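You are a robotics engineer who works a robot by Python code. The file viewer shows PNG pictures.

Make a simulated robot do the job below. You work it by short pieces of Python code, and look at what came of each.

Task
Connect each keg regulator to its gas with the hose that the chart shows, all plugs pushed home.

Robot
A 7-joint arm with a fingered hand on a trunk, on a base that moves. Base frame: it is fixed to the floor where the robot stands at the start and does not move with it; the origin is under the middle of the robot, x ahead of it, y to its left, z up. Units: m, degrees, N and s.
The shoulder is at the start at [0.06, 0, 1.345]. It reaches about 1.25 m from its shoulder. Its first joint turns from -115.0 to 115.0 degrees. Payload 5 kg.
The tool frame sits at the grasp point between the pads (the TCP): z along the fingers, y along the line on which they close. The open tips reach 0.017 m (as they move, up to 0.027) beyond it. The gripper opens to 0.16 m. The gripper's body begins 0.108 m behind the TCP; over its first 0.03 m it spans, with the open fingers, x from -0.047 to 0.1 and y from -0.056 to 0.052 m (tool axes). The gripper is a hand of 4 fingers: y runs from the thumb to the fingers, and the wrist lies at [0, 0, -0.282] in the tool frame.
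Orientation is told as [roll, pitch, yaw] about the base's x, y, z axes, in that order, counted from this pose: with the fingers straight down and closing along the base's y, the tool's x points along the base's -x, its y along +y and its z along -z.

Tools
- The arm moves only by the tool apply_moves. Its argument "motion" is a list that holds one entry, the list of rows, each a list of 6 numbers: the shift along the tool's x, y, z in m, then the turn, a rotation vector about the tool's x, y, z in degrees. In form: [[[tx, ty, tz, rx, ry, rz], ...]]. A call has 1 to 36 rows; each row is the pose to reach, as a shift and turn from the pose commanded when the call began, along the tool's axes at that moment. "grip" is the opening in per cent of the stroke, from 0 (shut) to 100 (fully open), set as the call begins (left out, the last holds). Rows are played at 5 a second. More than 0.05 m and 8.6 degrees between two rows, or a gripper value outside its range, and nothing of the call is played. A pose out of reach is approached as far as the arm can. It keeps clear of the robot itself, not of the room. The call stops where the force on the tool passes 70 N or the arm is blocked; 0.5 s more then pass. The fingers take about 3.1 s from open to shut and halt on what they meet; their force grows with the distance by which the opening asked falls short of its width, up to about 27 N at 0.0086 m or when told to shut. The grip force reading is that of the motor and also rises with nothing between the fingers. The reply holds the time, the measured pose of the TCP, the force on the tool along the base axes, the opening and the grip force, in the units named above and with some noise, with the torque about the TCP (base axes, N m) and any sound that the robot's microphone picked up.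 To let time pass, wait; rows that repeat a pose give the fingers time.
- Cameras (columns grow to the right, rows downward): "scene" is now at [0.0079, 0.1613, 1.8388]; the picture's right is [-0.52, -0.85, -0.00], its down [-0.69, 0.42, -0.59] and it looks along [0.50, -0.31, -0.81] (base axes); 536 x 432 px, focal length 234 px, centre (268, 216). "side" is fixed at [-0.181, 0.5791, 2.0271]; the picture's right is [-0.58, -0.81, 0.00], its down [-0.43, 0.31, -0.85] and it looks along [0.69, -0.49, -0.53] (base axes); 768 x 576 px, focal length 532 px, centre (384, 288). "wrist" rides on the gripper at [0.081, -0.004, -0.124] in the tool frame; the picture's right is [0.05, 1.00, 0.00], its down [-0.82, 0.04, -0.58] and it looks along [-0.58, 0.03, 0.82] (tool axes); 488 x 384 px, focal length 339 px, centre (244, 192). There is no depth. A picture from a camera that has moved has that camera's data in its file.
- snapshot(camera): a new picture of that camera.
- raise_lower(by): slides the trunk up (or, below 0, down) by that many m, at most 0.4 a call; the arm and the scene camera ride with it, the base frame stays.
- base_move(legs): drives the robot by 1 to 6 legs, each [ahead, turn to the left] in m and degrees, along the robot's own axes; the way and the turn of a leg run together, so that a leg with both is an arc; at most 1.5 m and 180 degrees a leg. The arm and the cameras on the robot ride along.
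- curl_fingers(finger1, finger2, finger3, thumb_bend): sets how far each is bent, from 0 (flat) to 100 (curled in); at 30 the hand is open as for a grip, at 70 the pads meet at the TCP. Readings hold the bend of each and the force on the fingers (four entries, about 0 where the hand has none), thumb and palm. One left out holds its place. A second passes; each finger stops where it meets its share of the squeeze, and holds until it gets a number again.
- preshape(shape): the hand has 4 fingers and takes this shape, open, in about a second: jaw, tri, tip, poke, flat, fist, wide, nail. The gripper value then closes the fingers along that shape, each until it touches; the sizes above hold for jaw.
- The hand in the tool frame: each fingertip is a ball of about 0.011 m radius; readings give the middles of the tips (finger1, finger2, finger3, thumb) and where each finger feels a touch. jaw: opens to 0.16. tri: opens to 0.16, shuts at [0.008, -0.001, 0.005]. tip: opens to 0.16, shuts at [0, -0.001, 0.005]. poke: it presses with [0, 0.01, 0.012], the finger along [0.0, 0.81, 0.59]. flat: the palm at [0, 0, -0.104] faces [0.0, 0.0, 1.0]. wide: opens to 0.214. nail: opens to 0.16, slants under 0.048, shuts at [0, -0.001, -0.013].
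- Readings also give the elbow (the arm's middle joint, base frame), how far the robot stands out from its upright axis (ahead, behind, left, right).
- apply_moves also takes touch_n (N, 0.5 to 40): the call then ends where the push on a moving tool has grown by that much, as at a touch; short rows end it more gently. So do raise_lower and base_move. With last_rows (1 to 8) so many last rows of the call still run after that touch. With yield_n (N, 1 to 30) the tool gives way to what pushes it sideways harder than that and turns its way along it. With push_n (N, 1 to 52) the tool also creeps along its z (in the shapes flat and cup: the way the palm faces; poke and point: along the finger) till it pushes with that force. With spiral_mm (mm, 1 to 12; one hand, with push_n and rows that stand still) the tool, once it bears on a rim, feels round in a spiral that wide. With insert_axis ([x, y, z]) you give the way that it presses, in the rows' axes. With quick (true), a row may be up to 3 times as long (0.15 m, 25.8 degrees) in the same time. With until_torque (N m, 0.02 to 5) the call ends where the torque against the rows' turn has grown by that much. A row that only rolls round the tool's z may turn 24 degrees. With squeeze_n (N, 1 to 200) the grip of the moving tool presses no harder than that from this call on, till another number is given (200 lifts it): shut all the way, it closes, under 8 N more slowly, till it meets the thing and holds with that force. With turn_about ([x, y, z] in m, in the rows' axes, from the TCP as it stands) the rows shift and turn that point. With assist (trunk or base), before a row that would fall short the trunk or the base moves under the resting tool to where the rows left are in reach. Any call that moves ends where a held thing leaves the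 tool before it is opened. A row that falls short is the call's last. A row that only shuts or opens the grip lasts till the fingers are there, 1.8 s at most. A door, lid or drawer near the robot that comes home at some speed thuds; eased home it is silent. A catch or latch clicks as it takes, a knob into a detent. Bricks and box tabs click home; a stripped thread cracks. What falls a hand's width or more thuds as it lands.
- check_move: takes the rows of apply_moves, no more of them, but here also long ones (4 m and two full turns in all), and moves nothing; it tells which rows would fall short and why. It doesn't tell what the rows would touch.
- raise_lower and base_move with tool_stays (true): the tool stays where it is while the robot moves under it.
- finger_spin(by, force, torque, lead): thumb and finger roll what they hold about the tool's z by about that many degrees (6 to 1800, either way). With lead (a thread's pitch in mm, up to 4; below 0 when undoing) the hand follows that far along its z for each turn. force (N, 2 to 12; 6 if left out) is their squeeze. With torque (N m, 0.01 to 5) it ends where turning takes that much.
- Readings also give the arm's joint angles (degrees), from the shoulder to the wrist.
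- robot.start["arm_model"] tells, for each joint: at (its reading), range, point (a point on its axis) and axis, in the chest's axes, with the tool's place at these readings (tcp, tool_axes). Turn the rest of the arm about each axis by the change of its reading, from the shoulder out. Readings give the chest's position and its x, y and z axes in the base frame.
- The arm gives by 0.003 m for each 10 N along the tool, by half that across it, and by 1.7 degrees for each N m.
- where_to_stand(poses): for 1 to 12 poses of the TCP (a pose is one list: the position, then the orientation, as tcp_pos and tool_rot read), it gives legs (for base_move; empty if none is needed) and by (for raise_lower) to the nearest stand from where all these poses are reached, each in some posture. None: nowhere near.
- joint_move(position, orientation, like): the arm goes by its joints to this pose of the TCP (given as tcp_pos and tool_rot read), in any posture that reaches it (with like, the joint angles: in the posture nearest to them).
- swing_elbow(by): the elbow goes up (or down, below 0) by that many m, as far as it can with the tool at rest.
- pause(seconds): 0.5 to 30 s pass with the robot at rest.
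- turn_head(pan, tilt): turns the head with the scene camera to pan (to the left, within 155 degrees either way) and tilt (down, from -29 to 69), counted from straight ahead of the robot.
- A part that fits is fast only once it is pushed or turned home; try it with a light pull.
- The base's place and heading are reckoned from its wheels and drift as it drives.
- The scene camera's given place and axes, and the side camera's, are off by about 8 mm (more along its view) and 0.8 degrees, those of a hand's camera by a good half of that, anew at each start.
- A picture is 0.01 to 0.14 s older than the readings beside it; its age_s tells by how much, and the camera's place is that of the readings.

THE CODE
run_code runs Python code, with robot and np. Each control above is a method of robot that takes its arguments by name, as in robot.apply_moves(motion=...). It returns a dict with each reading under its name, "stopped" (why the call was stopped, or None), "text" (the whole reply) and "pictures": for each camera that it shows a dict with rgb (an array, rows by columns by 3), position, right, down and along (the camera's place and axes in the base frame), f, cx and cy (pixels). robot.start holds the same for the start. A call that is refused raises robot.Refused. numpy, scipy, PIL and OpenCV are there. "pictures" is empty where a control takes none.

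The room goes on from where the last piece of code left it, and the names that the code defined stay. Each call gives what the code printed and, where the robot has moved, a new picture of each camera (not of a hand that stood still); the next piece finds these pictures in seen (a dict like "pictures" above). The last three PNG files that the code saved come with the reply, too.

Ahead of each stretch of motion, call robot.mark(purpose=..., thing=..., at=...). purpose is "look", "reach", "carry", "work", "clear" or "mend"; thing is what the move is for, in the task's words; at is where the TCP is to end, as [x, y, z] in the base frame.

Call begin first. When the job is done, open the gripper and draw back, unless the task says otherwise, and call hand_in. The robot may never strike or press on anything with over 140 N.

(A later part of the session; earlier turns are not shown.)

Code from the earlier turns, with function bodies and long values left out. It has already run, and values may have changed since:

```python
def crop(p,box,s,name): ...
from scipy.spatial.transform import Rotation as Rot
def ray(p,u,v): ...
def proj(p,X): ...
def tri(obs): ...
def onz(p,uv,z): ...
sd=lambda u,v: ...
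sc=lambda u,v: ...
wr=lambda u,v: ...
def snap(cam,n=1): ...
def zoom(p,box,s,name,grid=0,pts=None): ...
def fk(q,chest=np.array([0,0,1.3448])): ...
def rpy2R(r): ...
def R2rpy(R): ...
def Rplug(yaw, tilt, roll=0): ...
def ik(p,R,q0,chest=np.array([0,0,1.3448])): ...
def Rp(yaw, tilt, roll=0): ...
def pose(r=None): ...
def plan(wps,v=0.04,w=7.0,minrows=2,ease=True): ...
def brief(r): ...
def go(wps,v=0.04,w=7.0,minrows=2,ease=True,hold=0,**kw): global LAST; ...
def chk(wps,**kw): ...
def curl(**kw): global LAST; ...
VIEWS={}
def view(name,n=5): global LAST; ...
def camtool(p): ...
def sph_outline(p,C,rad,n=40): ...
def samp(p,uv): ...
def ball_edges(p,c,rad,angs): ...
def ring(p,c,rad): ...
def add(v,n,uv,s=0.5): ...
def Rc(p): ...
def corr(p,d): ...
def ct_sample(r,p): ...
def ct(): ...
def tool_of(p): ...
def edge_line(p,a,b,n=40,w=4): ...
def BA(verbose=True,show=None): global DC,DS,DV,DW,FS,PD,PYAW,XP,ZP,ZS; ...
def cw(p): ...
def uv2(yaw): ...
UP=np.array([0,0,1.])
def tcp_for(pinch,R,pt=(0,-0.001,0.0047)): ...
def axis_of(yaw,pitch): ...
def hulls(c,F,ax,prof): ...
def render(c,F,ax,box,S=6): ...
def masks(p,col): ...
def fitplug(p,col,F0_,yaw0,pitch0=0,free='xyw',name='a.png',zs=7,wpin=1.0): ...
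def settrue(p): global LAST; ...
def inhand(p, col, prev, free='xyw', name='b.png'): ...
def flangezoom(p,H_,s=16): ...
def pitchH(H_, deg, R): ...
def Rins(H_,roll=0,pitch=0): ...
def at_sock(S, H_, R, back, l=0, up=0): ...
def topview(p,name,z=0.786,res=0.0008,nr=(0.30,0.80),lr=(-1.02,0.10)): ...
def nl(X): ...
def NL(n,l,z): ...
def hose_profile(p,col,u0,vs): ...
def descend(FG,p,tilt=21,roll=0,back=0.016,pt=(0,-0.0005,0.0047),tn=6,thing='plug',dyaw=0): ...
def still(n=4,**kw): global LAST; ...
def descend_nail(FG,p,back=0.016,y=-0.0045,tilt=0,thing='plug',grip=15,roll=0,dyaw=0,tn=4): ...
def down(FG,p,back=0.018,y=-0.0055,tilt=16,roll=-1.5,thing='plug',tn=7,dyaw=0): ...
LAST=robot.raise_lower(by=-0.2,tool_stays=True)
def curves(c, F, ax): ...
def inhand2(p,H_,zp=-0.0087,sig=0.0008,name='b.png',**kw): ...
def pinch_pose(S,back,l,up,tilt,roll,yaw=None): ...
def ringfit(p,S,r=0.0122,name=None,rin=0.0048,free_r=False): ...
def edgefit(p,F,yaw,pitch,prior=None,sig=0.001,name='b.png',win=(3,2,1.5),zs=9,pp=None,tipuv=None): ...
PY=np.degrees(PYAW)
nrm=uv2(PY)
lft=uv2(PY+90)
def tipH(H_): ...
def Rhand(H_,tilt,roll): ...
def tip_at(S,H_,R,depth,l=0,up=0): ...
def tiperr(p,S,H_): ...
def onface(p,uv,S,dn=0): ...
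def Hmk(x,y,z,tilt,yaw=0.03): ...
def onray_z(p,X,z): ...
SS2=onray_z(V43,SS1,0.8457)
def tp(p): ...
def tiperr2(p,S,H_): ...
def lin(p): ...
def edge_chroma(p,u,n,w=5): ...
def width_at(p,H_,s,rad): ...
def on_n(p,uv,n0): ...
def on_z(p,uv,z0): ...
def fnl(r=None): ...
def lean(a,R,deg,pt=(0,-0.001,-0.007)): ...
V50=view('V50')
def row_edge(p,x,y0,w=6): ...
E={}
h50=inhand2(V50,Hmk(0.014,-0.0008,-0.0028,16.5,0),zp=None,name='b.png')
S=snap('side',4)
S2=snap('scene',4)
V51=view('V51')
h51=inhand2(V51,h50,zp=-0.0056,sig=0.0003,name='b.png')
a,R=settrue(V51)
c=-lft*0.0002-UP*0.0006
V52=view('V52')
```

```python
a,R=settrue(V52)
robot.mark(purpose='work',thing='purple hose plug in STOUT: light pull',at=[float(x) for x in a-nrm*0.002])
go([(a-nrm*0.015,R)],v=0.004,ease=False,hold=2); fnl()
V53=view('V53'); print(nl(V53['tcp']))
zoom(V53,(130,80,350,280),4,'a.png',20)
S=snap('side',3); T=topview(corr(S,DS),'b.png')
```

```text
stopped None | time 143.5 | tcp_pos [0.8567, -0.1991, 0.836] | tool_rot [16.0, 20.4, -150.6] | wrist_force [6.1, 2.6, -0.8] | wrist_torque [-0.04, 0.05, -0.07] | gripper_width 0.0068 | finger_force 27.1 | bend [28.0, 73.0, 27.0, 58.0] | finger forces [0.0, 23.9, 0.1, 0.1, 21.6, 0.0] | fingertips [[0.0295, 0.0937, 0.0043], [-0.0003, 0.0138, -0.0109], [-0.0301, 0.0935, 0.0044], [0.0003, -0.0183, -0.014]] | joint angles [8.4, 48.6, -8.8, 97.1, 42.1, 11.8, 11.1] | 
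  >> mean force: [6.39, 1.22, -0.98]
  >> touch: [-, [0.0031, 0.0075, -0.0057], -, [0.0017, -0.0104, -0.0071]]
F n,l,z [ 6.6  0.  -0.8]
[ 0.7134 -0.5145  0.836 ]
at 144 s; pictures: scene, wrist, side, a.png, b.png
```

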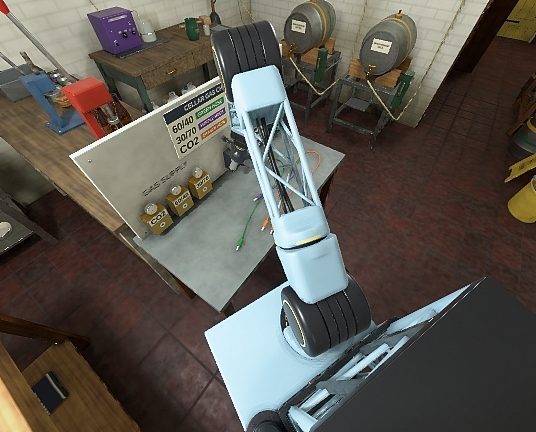

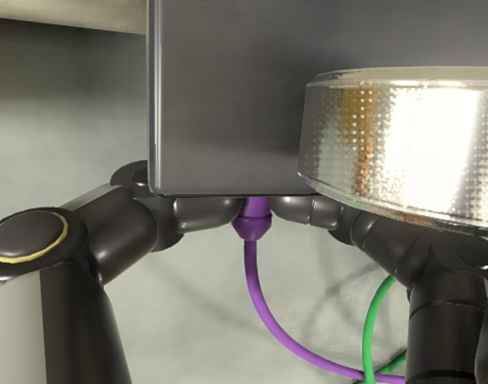

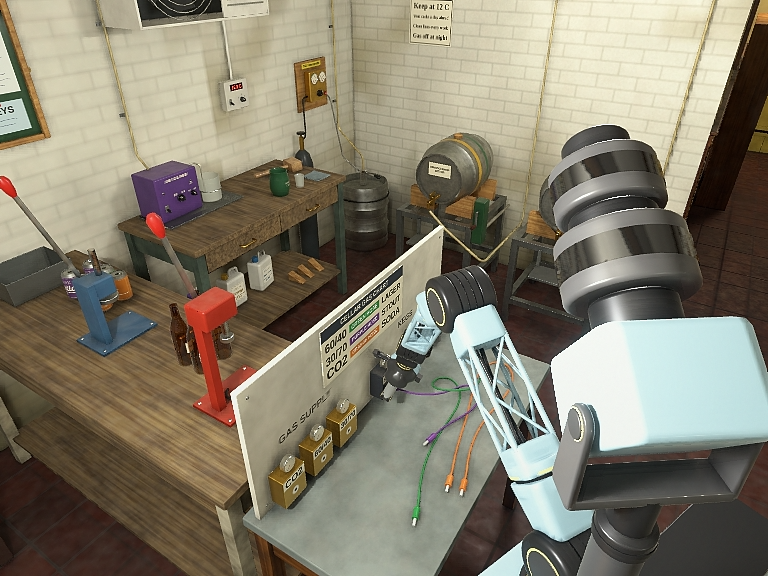

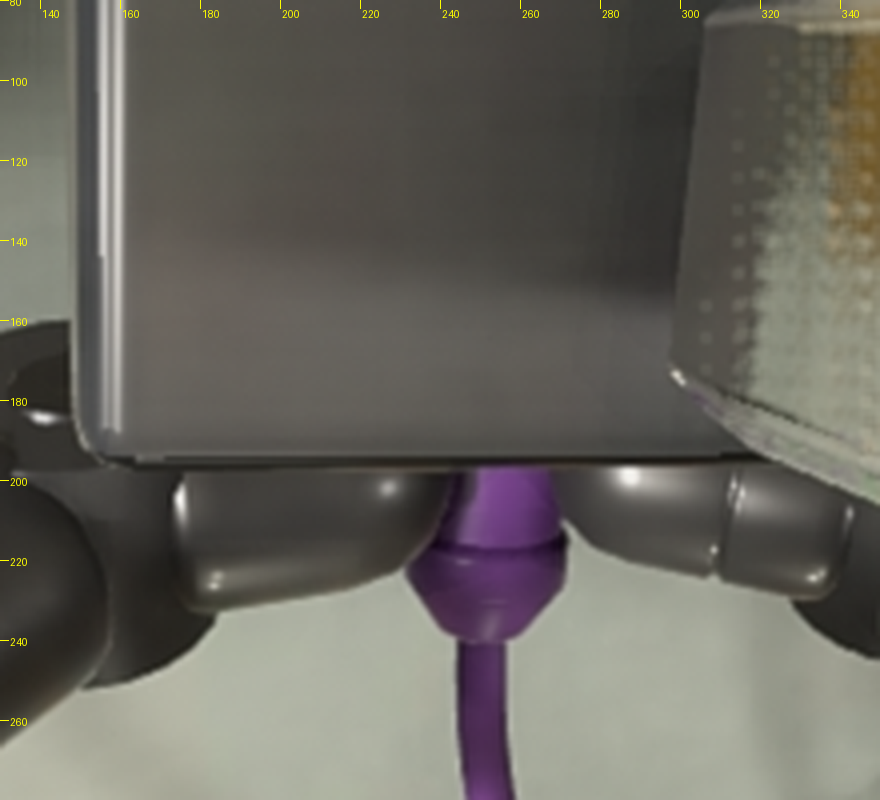

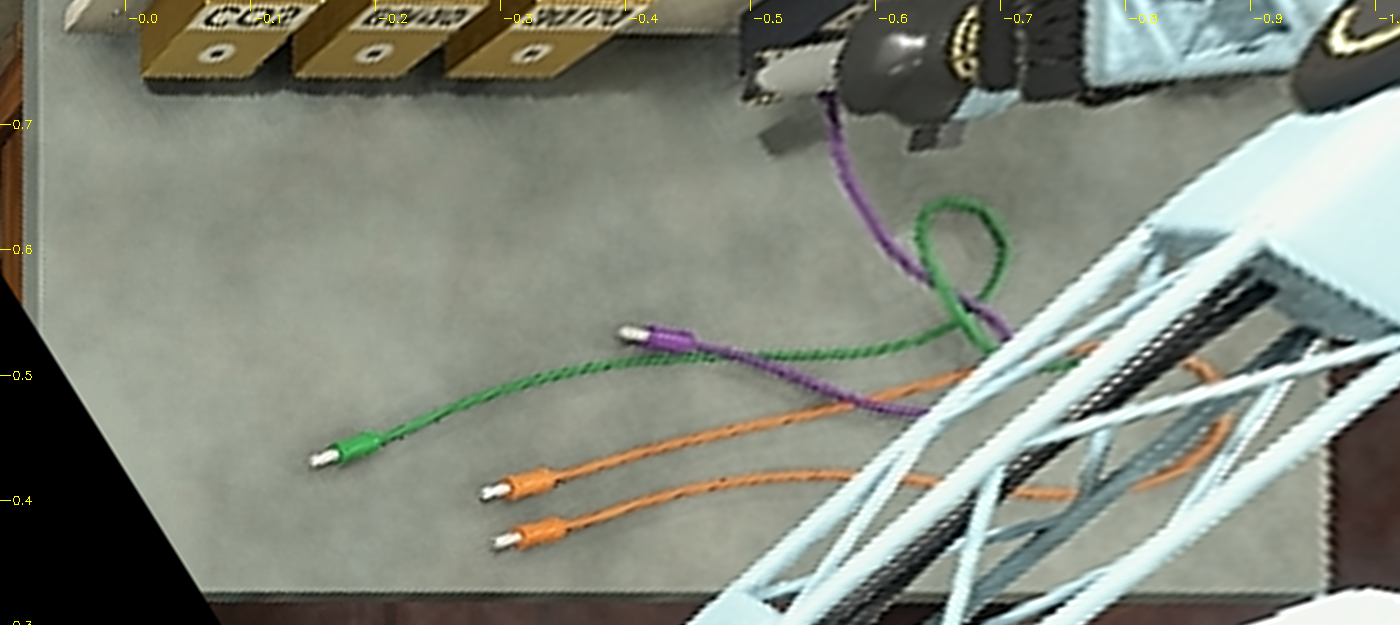

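```python
HOME={'STOUT':NL(0.725,-0.5115,0.841)}
a,R=settrue(V53)
robot.mark(purpose='clear',thing='purple hose plug in STOUT',at=[float(x) for x in a])
go([(a+nrm*0.0025,R)],minrows=4,ease=False,grip=16)
FG=(NL(0.533,-0.417,0.7895),104.0,0.5)
Rg=Rp(FG[1],18,-2.5); G=FG[0]-uv2(FG[1])*0.019; G[2]=0.7935; T=tcp_for(G,Rg,(0,-0.0055,-0.0135))+UP*0.04
a,R=pose()
wps=[(a-R[:,2]*0.022-nrm*0.008,R),(NL(0.64,-0.495,0.875),Rp(PY+6,20,-12)),(NL(0.57,-0.46,0.862),Rp(62,19,-7)),(T,Rg)]
chk(wps,v=0.035,w=7)
print(nl(T),LAST['finger forces'])
```

```text
stopped None | time 146.3 | tcp_pos [0.8551, -0.2004, 0.8372] | tool_rot [16.0, 20.4, -150.6] | wrist_force [-0.6, -0.2, -0.7] | wrist_torque [-0.05, 0.0, -0.02] | gripper_width 0.0258 | finger_force 0.0 | bend [2.0, 69.0, 1.0, 54.0] | finger forces [0.0, 0.0, 0.0, 0.0, 0.0, 0.1] | fingertips [[0.0299, 0.1237, -0.0155], [-0.0001, 0.0234, -0.0105], [-0.0294, 0.1248, -0.015], [-0.0001, -0.0269, -0.0138]] | joint angles [8.7, 48.6, -8.6, 97.1, 42.0, 11.7, 10.9] | 
every row is in reach
fingertips at the last pose, as now bent (base frame): [[0.776, -0.138, 0.85], [0.685, -0.189, 0.832], [0.792, -0.193, 0.831], [0.638, -0.201, 0.832]]
[ 0.5367 -0.4326  0.8209] [0.0, 0.0, 0.0, 0.0, 0.0, 0.1]
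at 146 s; pictures: scene, wrist, side
```

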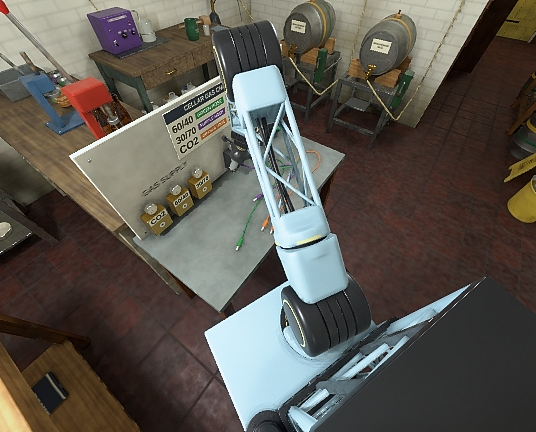

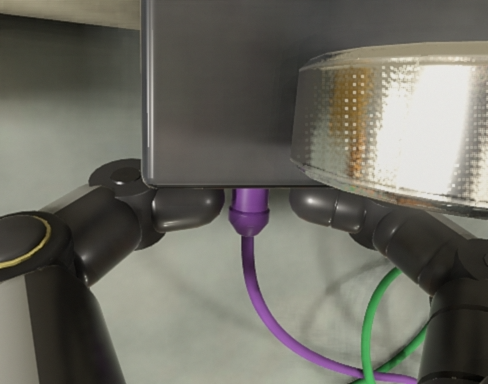

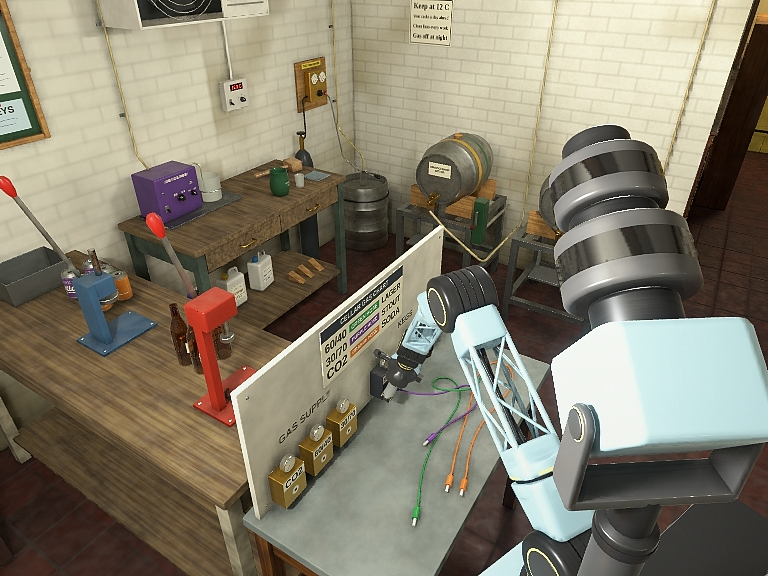

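```python
robot.mark(purpose='reach',thing='purple hose, second plug',at=[float(x) for x in T])
go(wps,v=0.03,w=7)
V54=view('V54')
ZP=0.7895
F=fitplug(V54,'p',FG[0],FG[1],0.5,name='a.png'); print(F,nl(F[0]))
zoom(V54,(0,0,488,384),2,'b.png',50)
```

```text
stopped None | time 150.0 | tcp_pos [0.6632, -0.1907, 0.8203] | tool_rot [2.6, 18.0, -75.2] | wrist_force [-0.1, 0.1, 0.2] | wrist_torque [0.01, 0.0, 0.0] | gripper_width 0.026 | finger_force 0.0 | bend [2.0, 69.0, 1.0, 54.0] | finger forces [0.0, 0.0, 0.0, 0.1, 0.0, 0.0] | fingertips [[0.0299, 0.1237, -0.0155], [-0.0001, 0.0234, -0.0105], [-0.0294, 0.1248, -0.015], [-0.0001, -0.0269, -0.0138]] | joint angles [33.2, 47.4, 11.8, 101.4, 10.4, 41.7, -47.2] | 
(array([ 0.646 , -0.1734,  0.7895]), np.float64(103.62853934756748), np.float64(0.5)) [ 0.5289 -0.4094  0.7895]
at 150 s; pictures: scene, wrist, side, a.png, b.png
```

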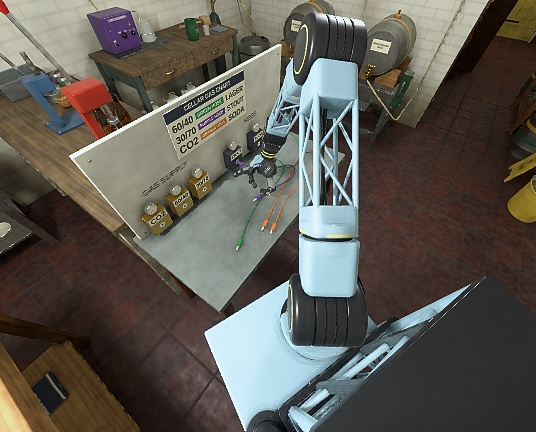

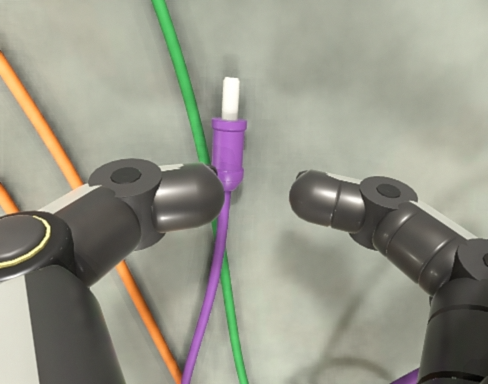

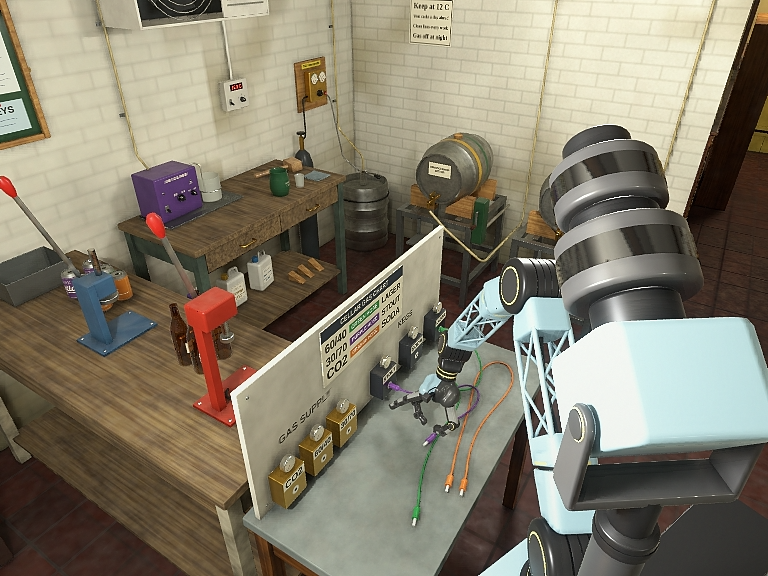

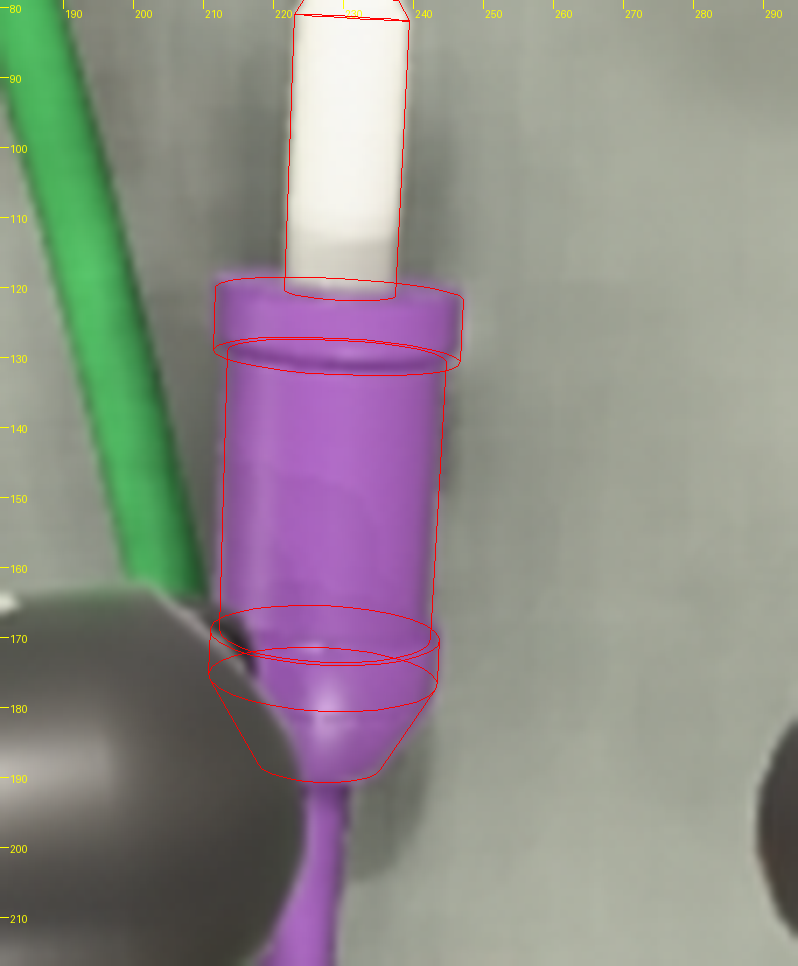

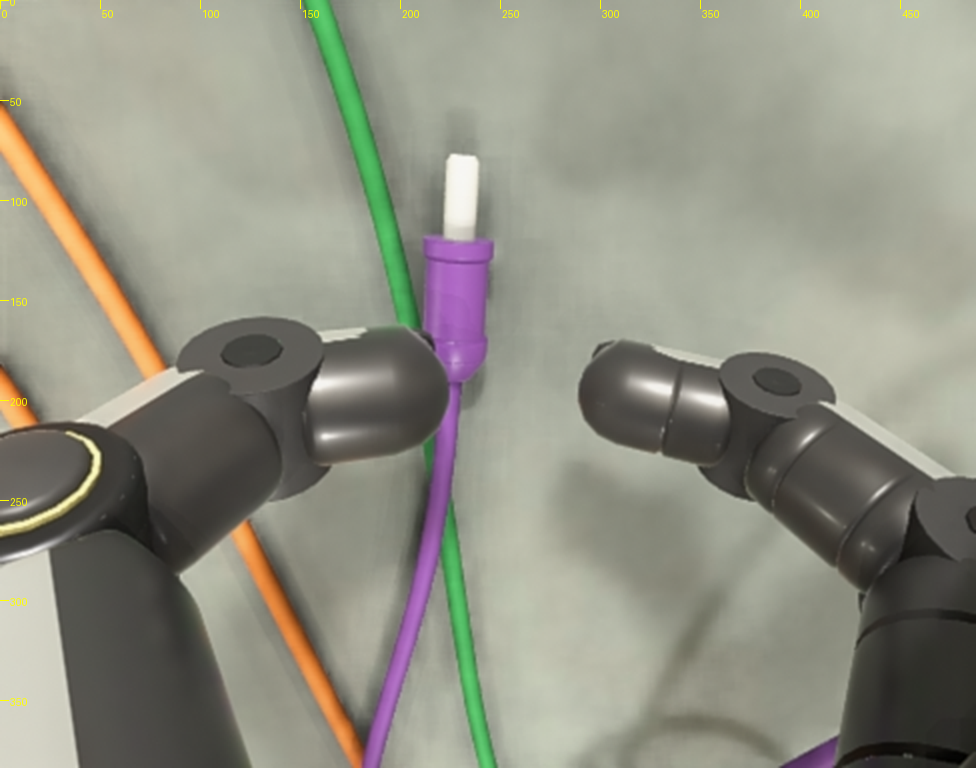

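```python
FG=F
a,R=settrue(V54)
Rg=Rp(FG[1],18,-2.5); G=FG[0]-uv2(FG[1])*0.019; G[2]=0.7935; T=tcp_for(G,Rg,(0,-0.003,-0.0135)); T[2]=0.7888+(a[2]-V54['tcp'][2])*0.7
print(nl(T),nl(a),nl(V54['tcp']))
robot.mark(purpose='reach',thing='purple hose, second plug',at=[float(x) for x in T])
go([(T+UP*0.016,Rg),(T,Rg)],v=0.006,touch_n=3,ease=False)
still(5,grip=3,squeeze_n=8)
V55=view('V55')
zoom(V55,(130,60,350,280),4,'a.png',20)
```

```text
[ 0.5301 -0.4246  0.7888] [ 0.5379 -0.432   0.8203] [ 0.5381 -0.432   0.8203]
stopped None | time 151.9 | tcp_pos [0.6514, -0.1875, 0.7891] | tool_rot [2.6, 18.0, -75.3] | wrist_force [-0.3, -0.4, -0.2] | wrist_torque [0.0, -0.03, -0.01] | gripper_width 0.026 | finger_force 0.1 | bend [2.0, 69.0, 1.0, 54.0] | finger forces [0.0, 0.0, 0.0, 0.0, 0.0, 0.0] | fingertips [[0.0299, 0.1237, -0.0155], [-0.0001, 0.0234, -0.0105], [-0.0294, 0.1248, -0.015], [-0.0001, -0.0269, -0.0138]] | joint angles [33.6, 49.7, 11.9, 102.7, 10.4, 38.4, -48.0] | 
stopped None | time 154.0 | tcp_pos [0.6533, -0.1883, 0.7895] | tool_rot [3.3, 17.9, -75.5] | wrist_force [1.8, -0.1, 3.6] | wrist_torque [-0.02, -0.36, 0.08] | gripper_width 0.0092 | finger_force 8.2 | bend [24.0, 73.0, 15.0, 58.0] | finger forces [0.1, 6.2, 3.2, 0.1, 6.3, 0.0] | fingertips [[0.03, 0.0982, 0.0032], [-0.0001, 0.014, -0.0123], [-0.0301, 0.1084, -0.0016], [0.0003, -0.0188, -0.014]] | joint angles [33.9, 49.4, 12.2, 103.1, 10.7, 37.6, -48.2] | 
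  >> mean force: [0.25, 0.2, 0.64]
  >> touch: [-, [-0.0027, 0.0072, -0.002], [-0.0322, 0.1082, 0.0061], [-0.0029, -0.0107, -0.0018]]
at 154 s; pictures: scene, wrist, side, a.png
```

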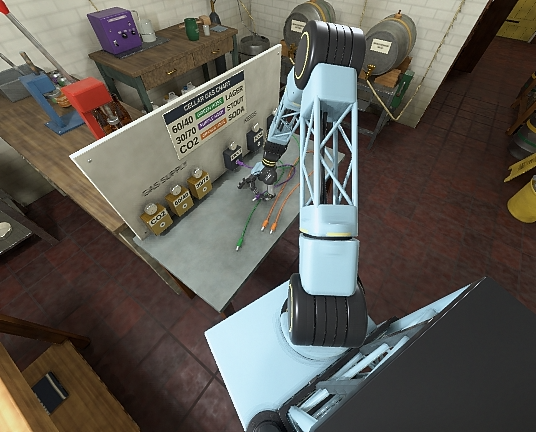

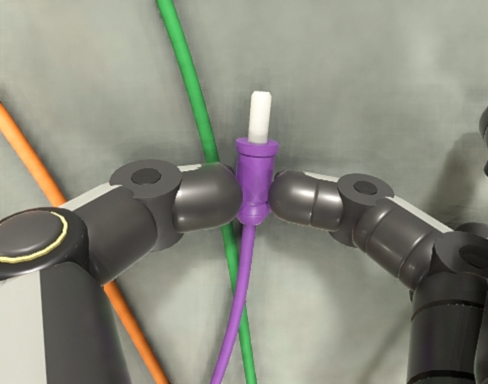

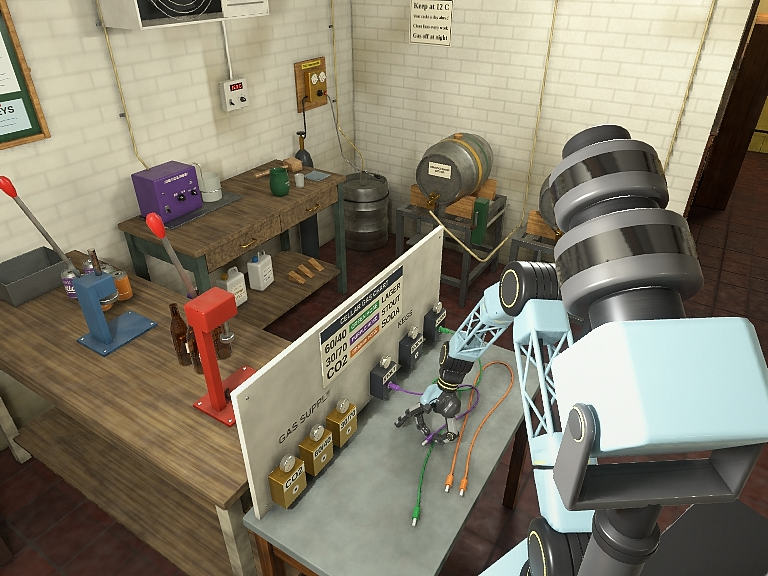

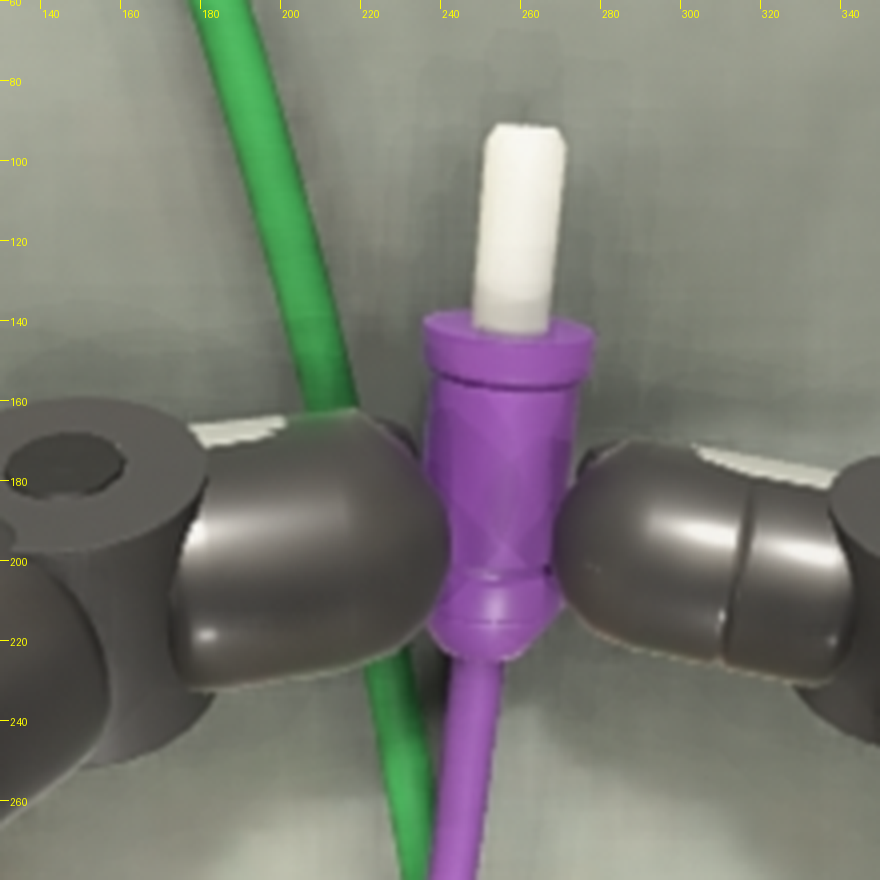

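```python
a,R=settrue(V55)
T=a+nrm*0.040+lft*0.062; R2=Rot.from_rotvec(UP*np.radians(-5)).as_matrix()@R
robot.mark(purpose='carry',thing='purple hose, second plug (slide clear of the green hose)',at=[float(x) for x in T])
go([(T,R2)],v=0.012,w=3)
V56=view('V56')
zoom(V56,(0,0,488,384),2,'b.png',50)
```

```text
stopped None | time 156.3 | tcp_pos [0.6647, -0.1179, 0.7902] | tool_rot [3.9, 17.4, -80.7] | wrist_force [0.4, -2.6, 5.0] | wrist_torque [-0.12, -0.61, -0.25] | gripper_width 0.0092 | finger_force 8.1 | bend [27.0, 73.0, 19.0, 58.0] | finger forces [0.0, 6.4, 5.4, 0.0, 6.4, 0.0] | fingertips [[0.0306, 0.0952, 0.0057], [-0.0001, 0.014, -0.0123], [-0.0302, 0.105, -0.0001], [0.0003, -0.0188, -0.014]] | joint angles [29.0, 47.9, 13.1, 107.2, 14.3, 31.5, -40.9] | 
  >> touch: [-, [-0.0016, 0.007, -0.0015], [-0.033, 0.1042, 0.0085], [-0.0021, -0.0094, -0.0017]]
at 156 s; pictures: scene, wrist, side, b.png
```

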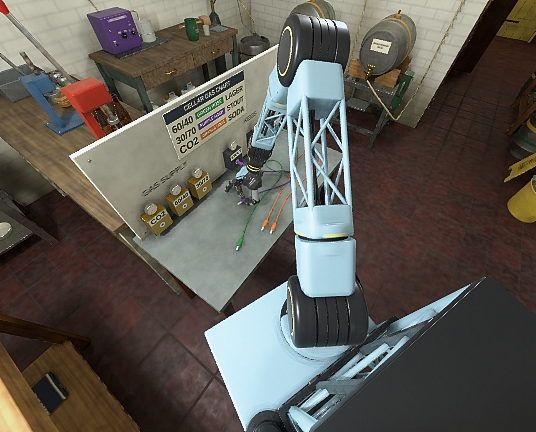

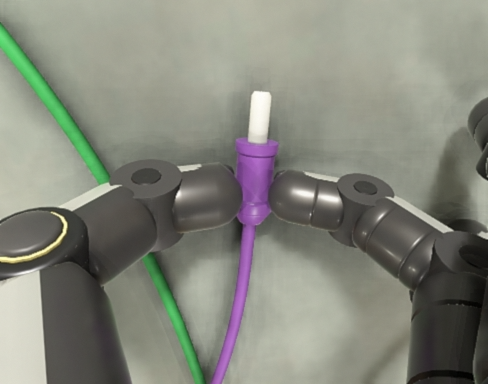

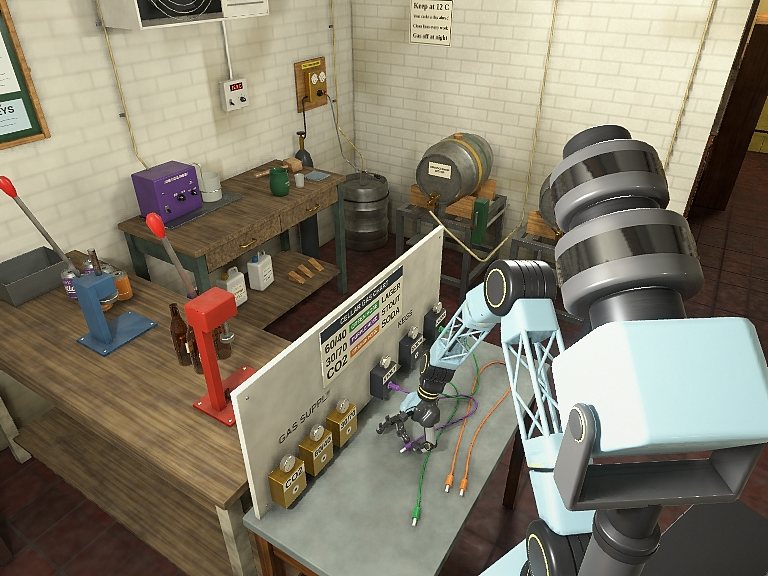

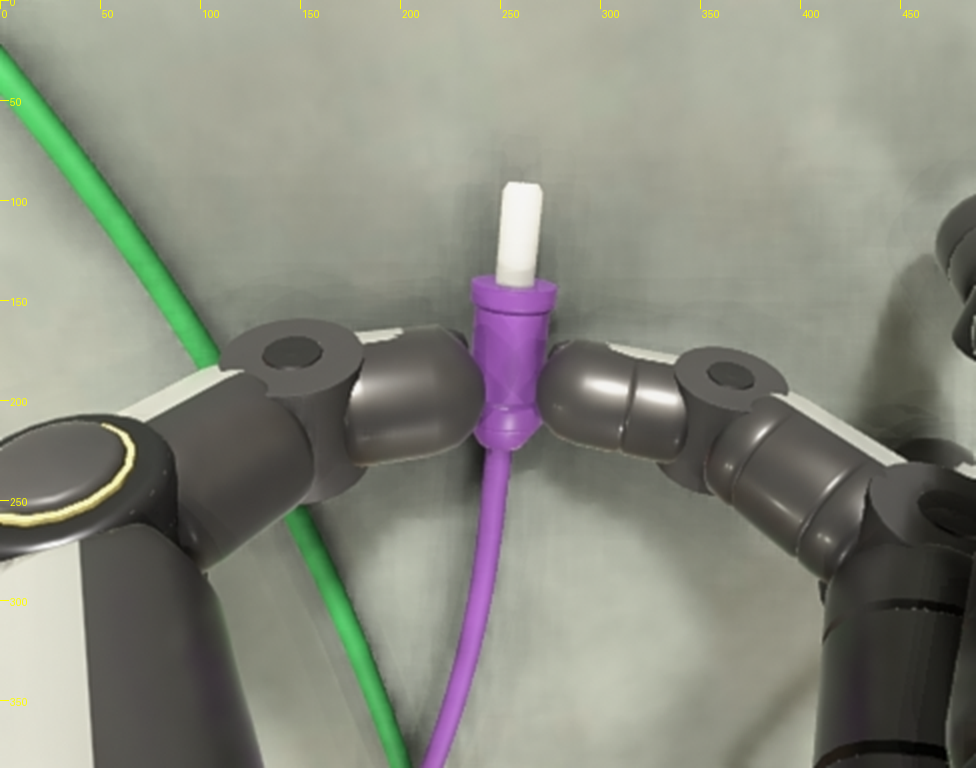

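```python
def tool_pt(p,uv,z):
    a,R=tool_of(p); q=on_z(p,uv,z); X=NL(*q); return q.round(4),(R.T@(X-a)).round(4)
for uv in [(85,152),(100,178),(152,260),(170,300)]: print(tool_pt(V56,uv,0.7835))
a,R=tool_of(V56)
F=fitplug(V56,'p',a+R@np.array([0.017,-0.001,0.003])*np.array([1,1,0])*0+ (a+R@np.array([0.017,-0.001,0.003])-a)*np.array([1,1,0])+np.array([0,0,0.7895-a[2]]),99,0.5,name='a.png'); print(F,nl(F[0]),R.T@(F[0]-a))
```

```text
(array([ 0.5003, -0.339 ,  0.7835]), array([ 0.007 , -0.075 ,  0.0039]))
(array([ 0.5026, -0.3516,  0.7835]), array([-0.0042, -0.0697,  0.0008]))
(array([ 0.5127, -0.397 ,  0.7835]), array([-0.0441, -0.0484, -0.0103]))
(array([ 0.5149, -0.4217,  0.7835]), array([-0.0665, -0.0402, -0.0168]))
(array([ 0.6648, -0.1012,  0.7895]), np.float64(97.10845629864325), np.float64(0.5)) [ 0.5741 -0.3501  0.7895] [ 0.0149 -0.0006  0.0052]
at 156 s; pictures: a.png
```

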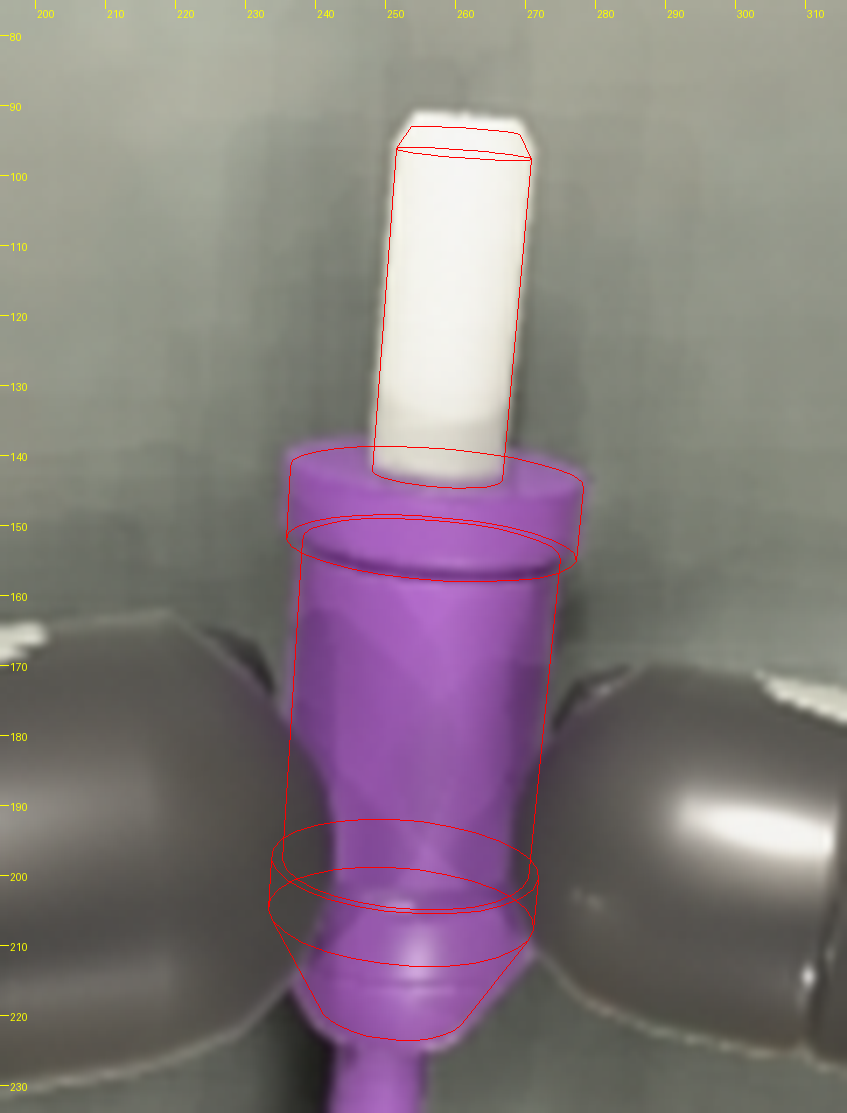

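```python
a,R=settrue(V56)
robot.mark(purpose='reach',thing='purple hose, second plug',at=[float(x) for x in a-UP*0.008])
still(3,grip=15,squeeze_n=200)
V57=view('V57'); a,R=tool_of(V57)
F=fitplug(V57,'p',F[0],F[1],0.5,name='a.png'); print(F,nl(F[0]),R.T@(F[0]-a),R.T@axis_of(F[1],F[2]))
zoom(V57,(0,0,488,384),2,'b.png',50)
```

```text
stopped None | time 159.2 | tcp_pos [0.6658, -0.1185, 0.7909] | tool_rot [4.4, 17.2, -80.7] | wrist_force [0.7, -0.2, 0.0] | wrist_torque [0.03, 0.02, -0.01] | gripper_width 0.0249 | finger_force 0.1 | bend [4.0, 69.0, 2.0, 54.0] | finger forces [0.0, 0.1, 0.1, 0.1, 0.0, 0.1] | fingertips [[0.0294, 0.1215, -0.0112], [0.0008, 0.0233, -0.012], [-0.0291, 0.1248, -0.0126], [-0.0007, -0.0253, -0.0138]] | joint angles [29.3, 47.7, 13.4, 107.6, 14.5, 30.8, -41.2] | 
  >> mean force: [-0.2, -0.06, 0.56]
(array([ 0.6665, -0.1168,  0.7895]), np.float64(96.79995996969998), np.float64(0.5)) [ 0.5697 -0.3651  0.7895] [ 0.0019 -0.0005  0.0013] [0.9563 0.0211 0.2916]
at 159 s; pictures: scene, wrist, side, a.png, b.png
```

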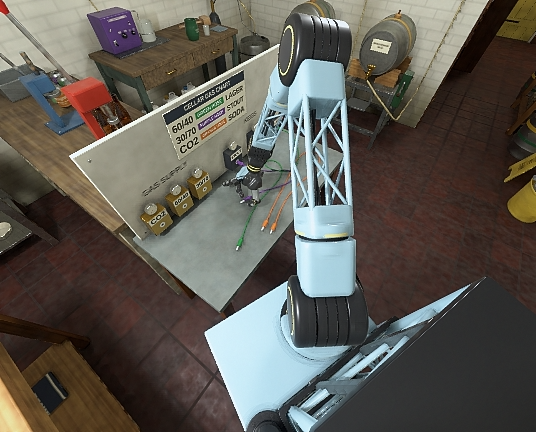

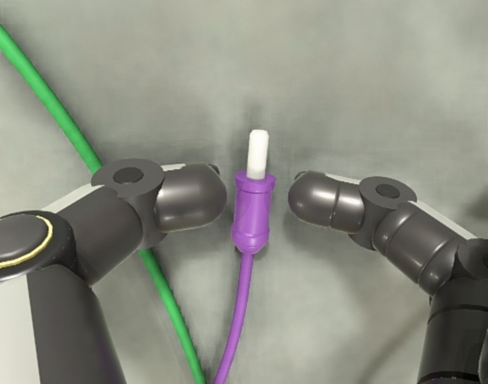

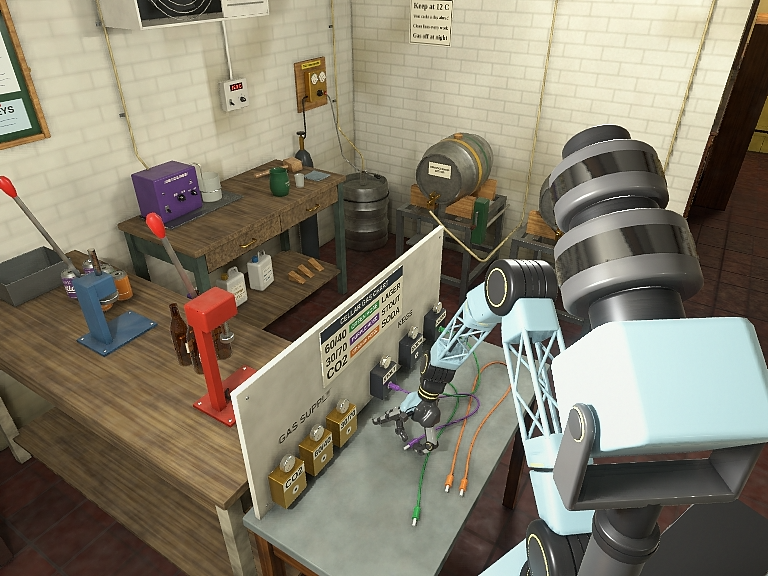

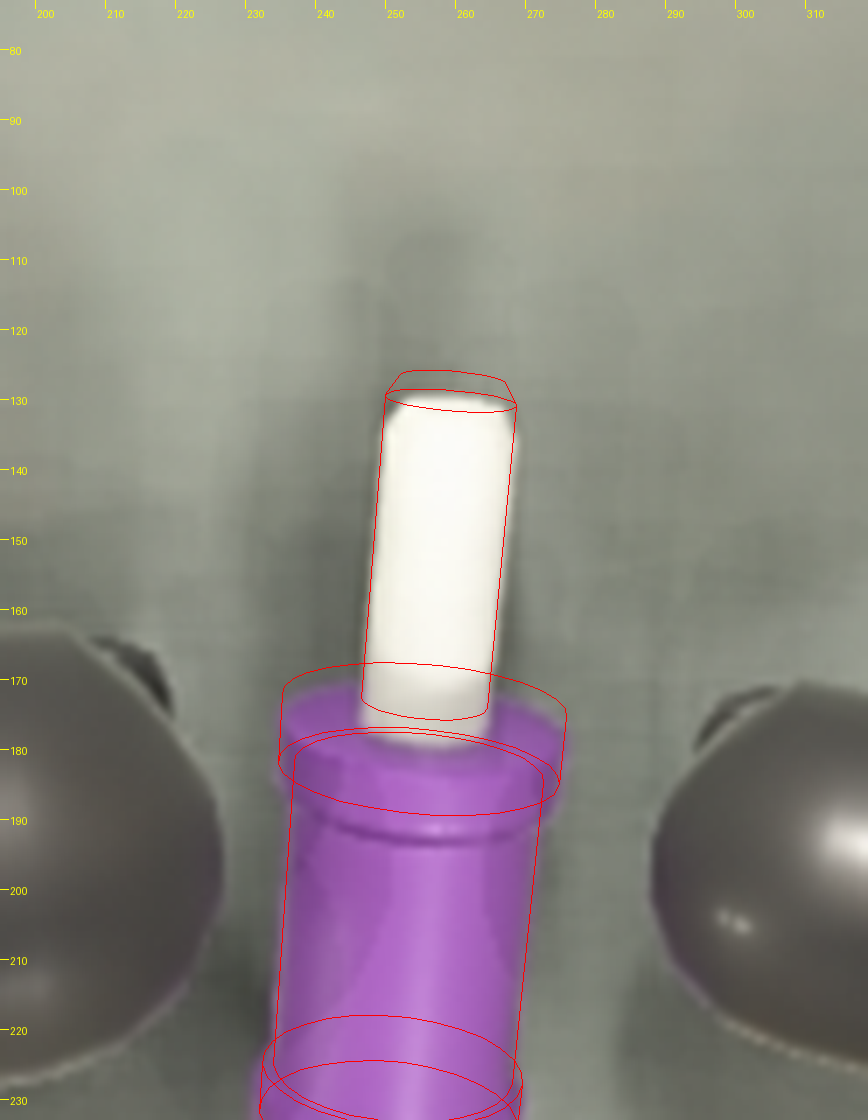

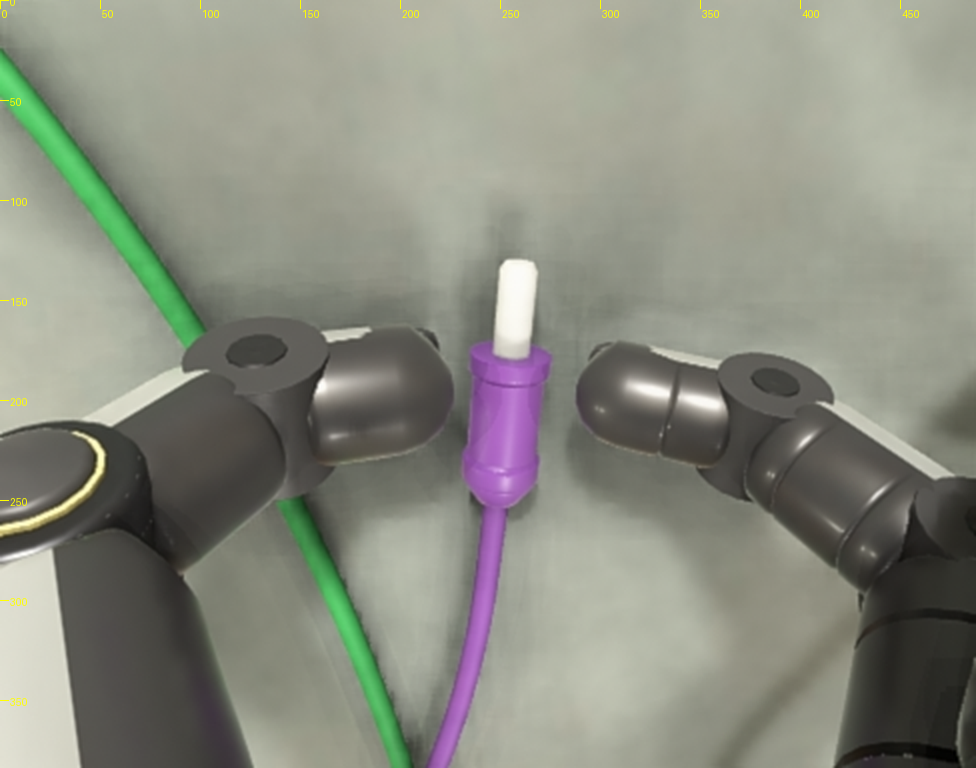

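```python
F=fitplug(V57,'p',F[0]-uv2(F[1])*0.0015,F[1],0.5,name='a.png'); print(F,nl(F[0]))
FG=F
a,R=settrue(V57)
Rg=Rp(FG[1]-1,18,-2.5); G=FG[0]-uv2(FG[1])*0.0185; G[2]=0.7935; T=tcp_for(G,Rg,(0,-0.006,-0.0135))
print(nl(T),nl(a))
robot.mark(purpose='reach',thing='purple hose, second plug',at=[float(x) for x in T])
go([(np.r_[T[:2],0.7895],Rg),(T-UP*0.007,Rg)],v=0.004,touch_n=7,ease=False)
V58=view('V58'); a,R=tool_of(V58)
F=fitplug(V58,'p',FG[0],FG[1],0.5,name='a.png'); print(F,nl(F[0]),R.T@(F[0]-a),R.T@axis_of(F[1],F[2]))
zoom(V58,(0,0,488,384),2,'b.png',50)
```

```text
(array([ 0.6667, -0.1189,  0.7895]), np.float64(96.60612518876042), np.float64(0.5)) [ 0.5691 -0.3671  0.7895]
[ 0.5715 -0.3828  0.7809] [ 0.5695 -0.3673  0.7902]
stopped stopped in row 8: the force on the tool changed by as much as was asked; the commanded pose now lies on the row's line, as far along as the tool got | time 161.6 | tcp_pos [0.6732, -0.129, 0.7812] | tool_rot [1.6, 18.2, -83.2] | wrist_force [1.3, -0.7, 2.6] | wrist_torque [-0.06, -0.15, 0.01] | gripper_width 0.0246 | finger_force 0.0 | bend [1.0, 69.0, 0.0, 54.0] | finger forces [0.1, 0.2, 1.1, 0.0, 1.3, 0.0] | fingertips [[0.0296, 0.1254, -0.0151], [0.0007, 0.0233, -0.0112], [-0.0298, 0.126, -0.0158], [-0.0007, -0.0253, -0.0138]] | joint angles [28.4, 49.9, 11.8, 103.9, 14.2, 34.5, -39.0] | 
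  >> touch: [-, -, [-0.0334, 0.1249, -0.0067], [-0.0076, -0.0156, -0.0014]]
  >> stopped in row 8: the force on the tool changed by as much as was asked; the commanded pose now lies on the row's line, as far along as the tool got
(array([ 0.6708, -0.1192,  0.7895]), np.float64(94.87654537690769), np.float64(0.5)) [ 0.5727 -0.369   0.7895] [ 0.0122 -0.0028 -0.0053] [0.9523 0.0255 0.3042]
at 162 s; pictures: scene, wrist, side, a.png, b.png
```

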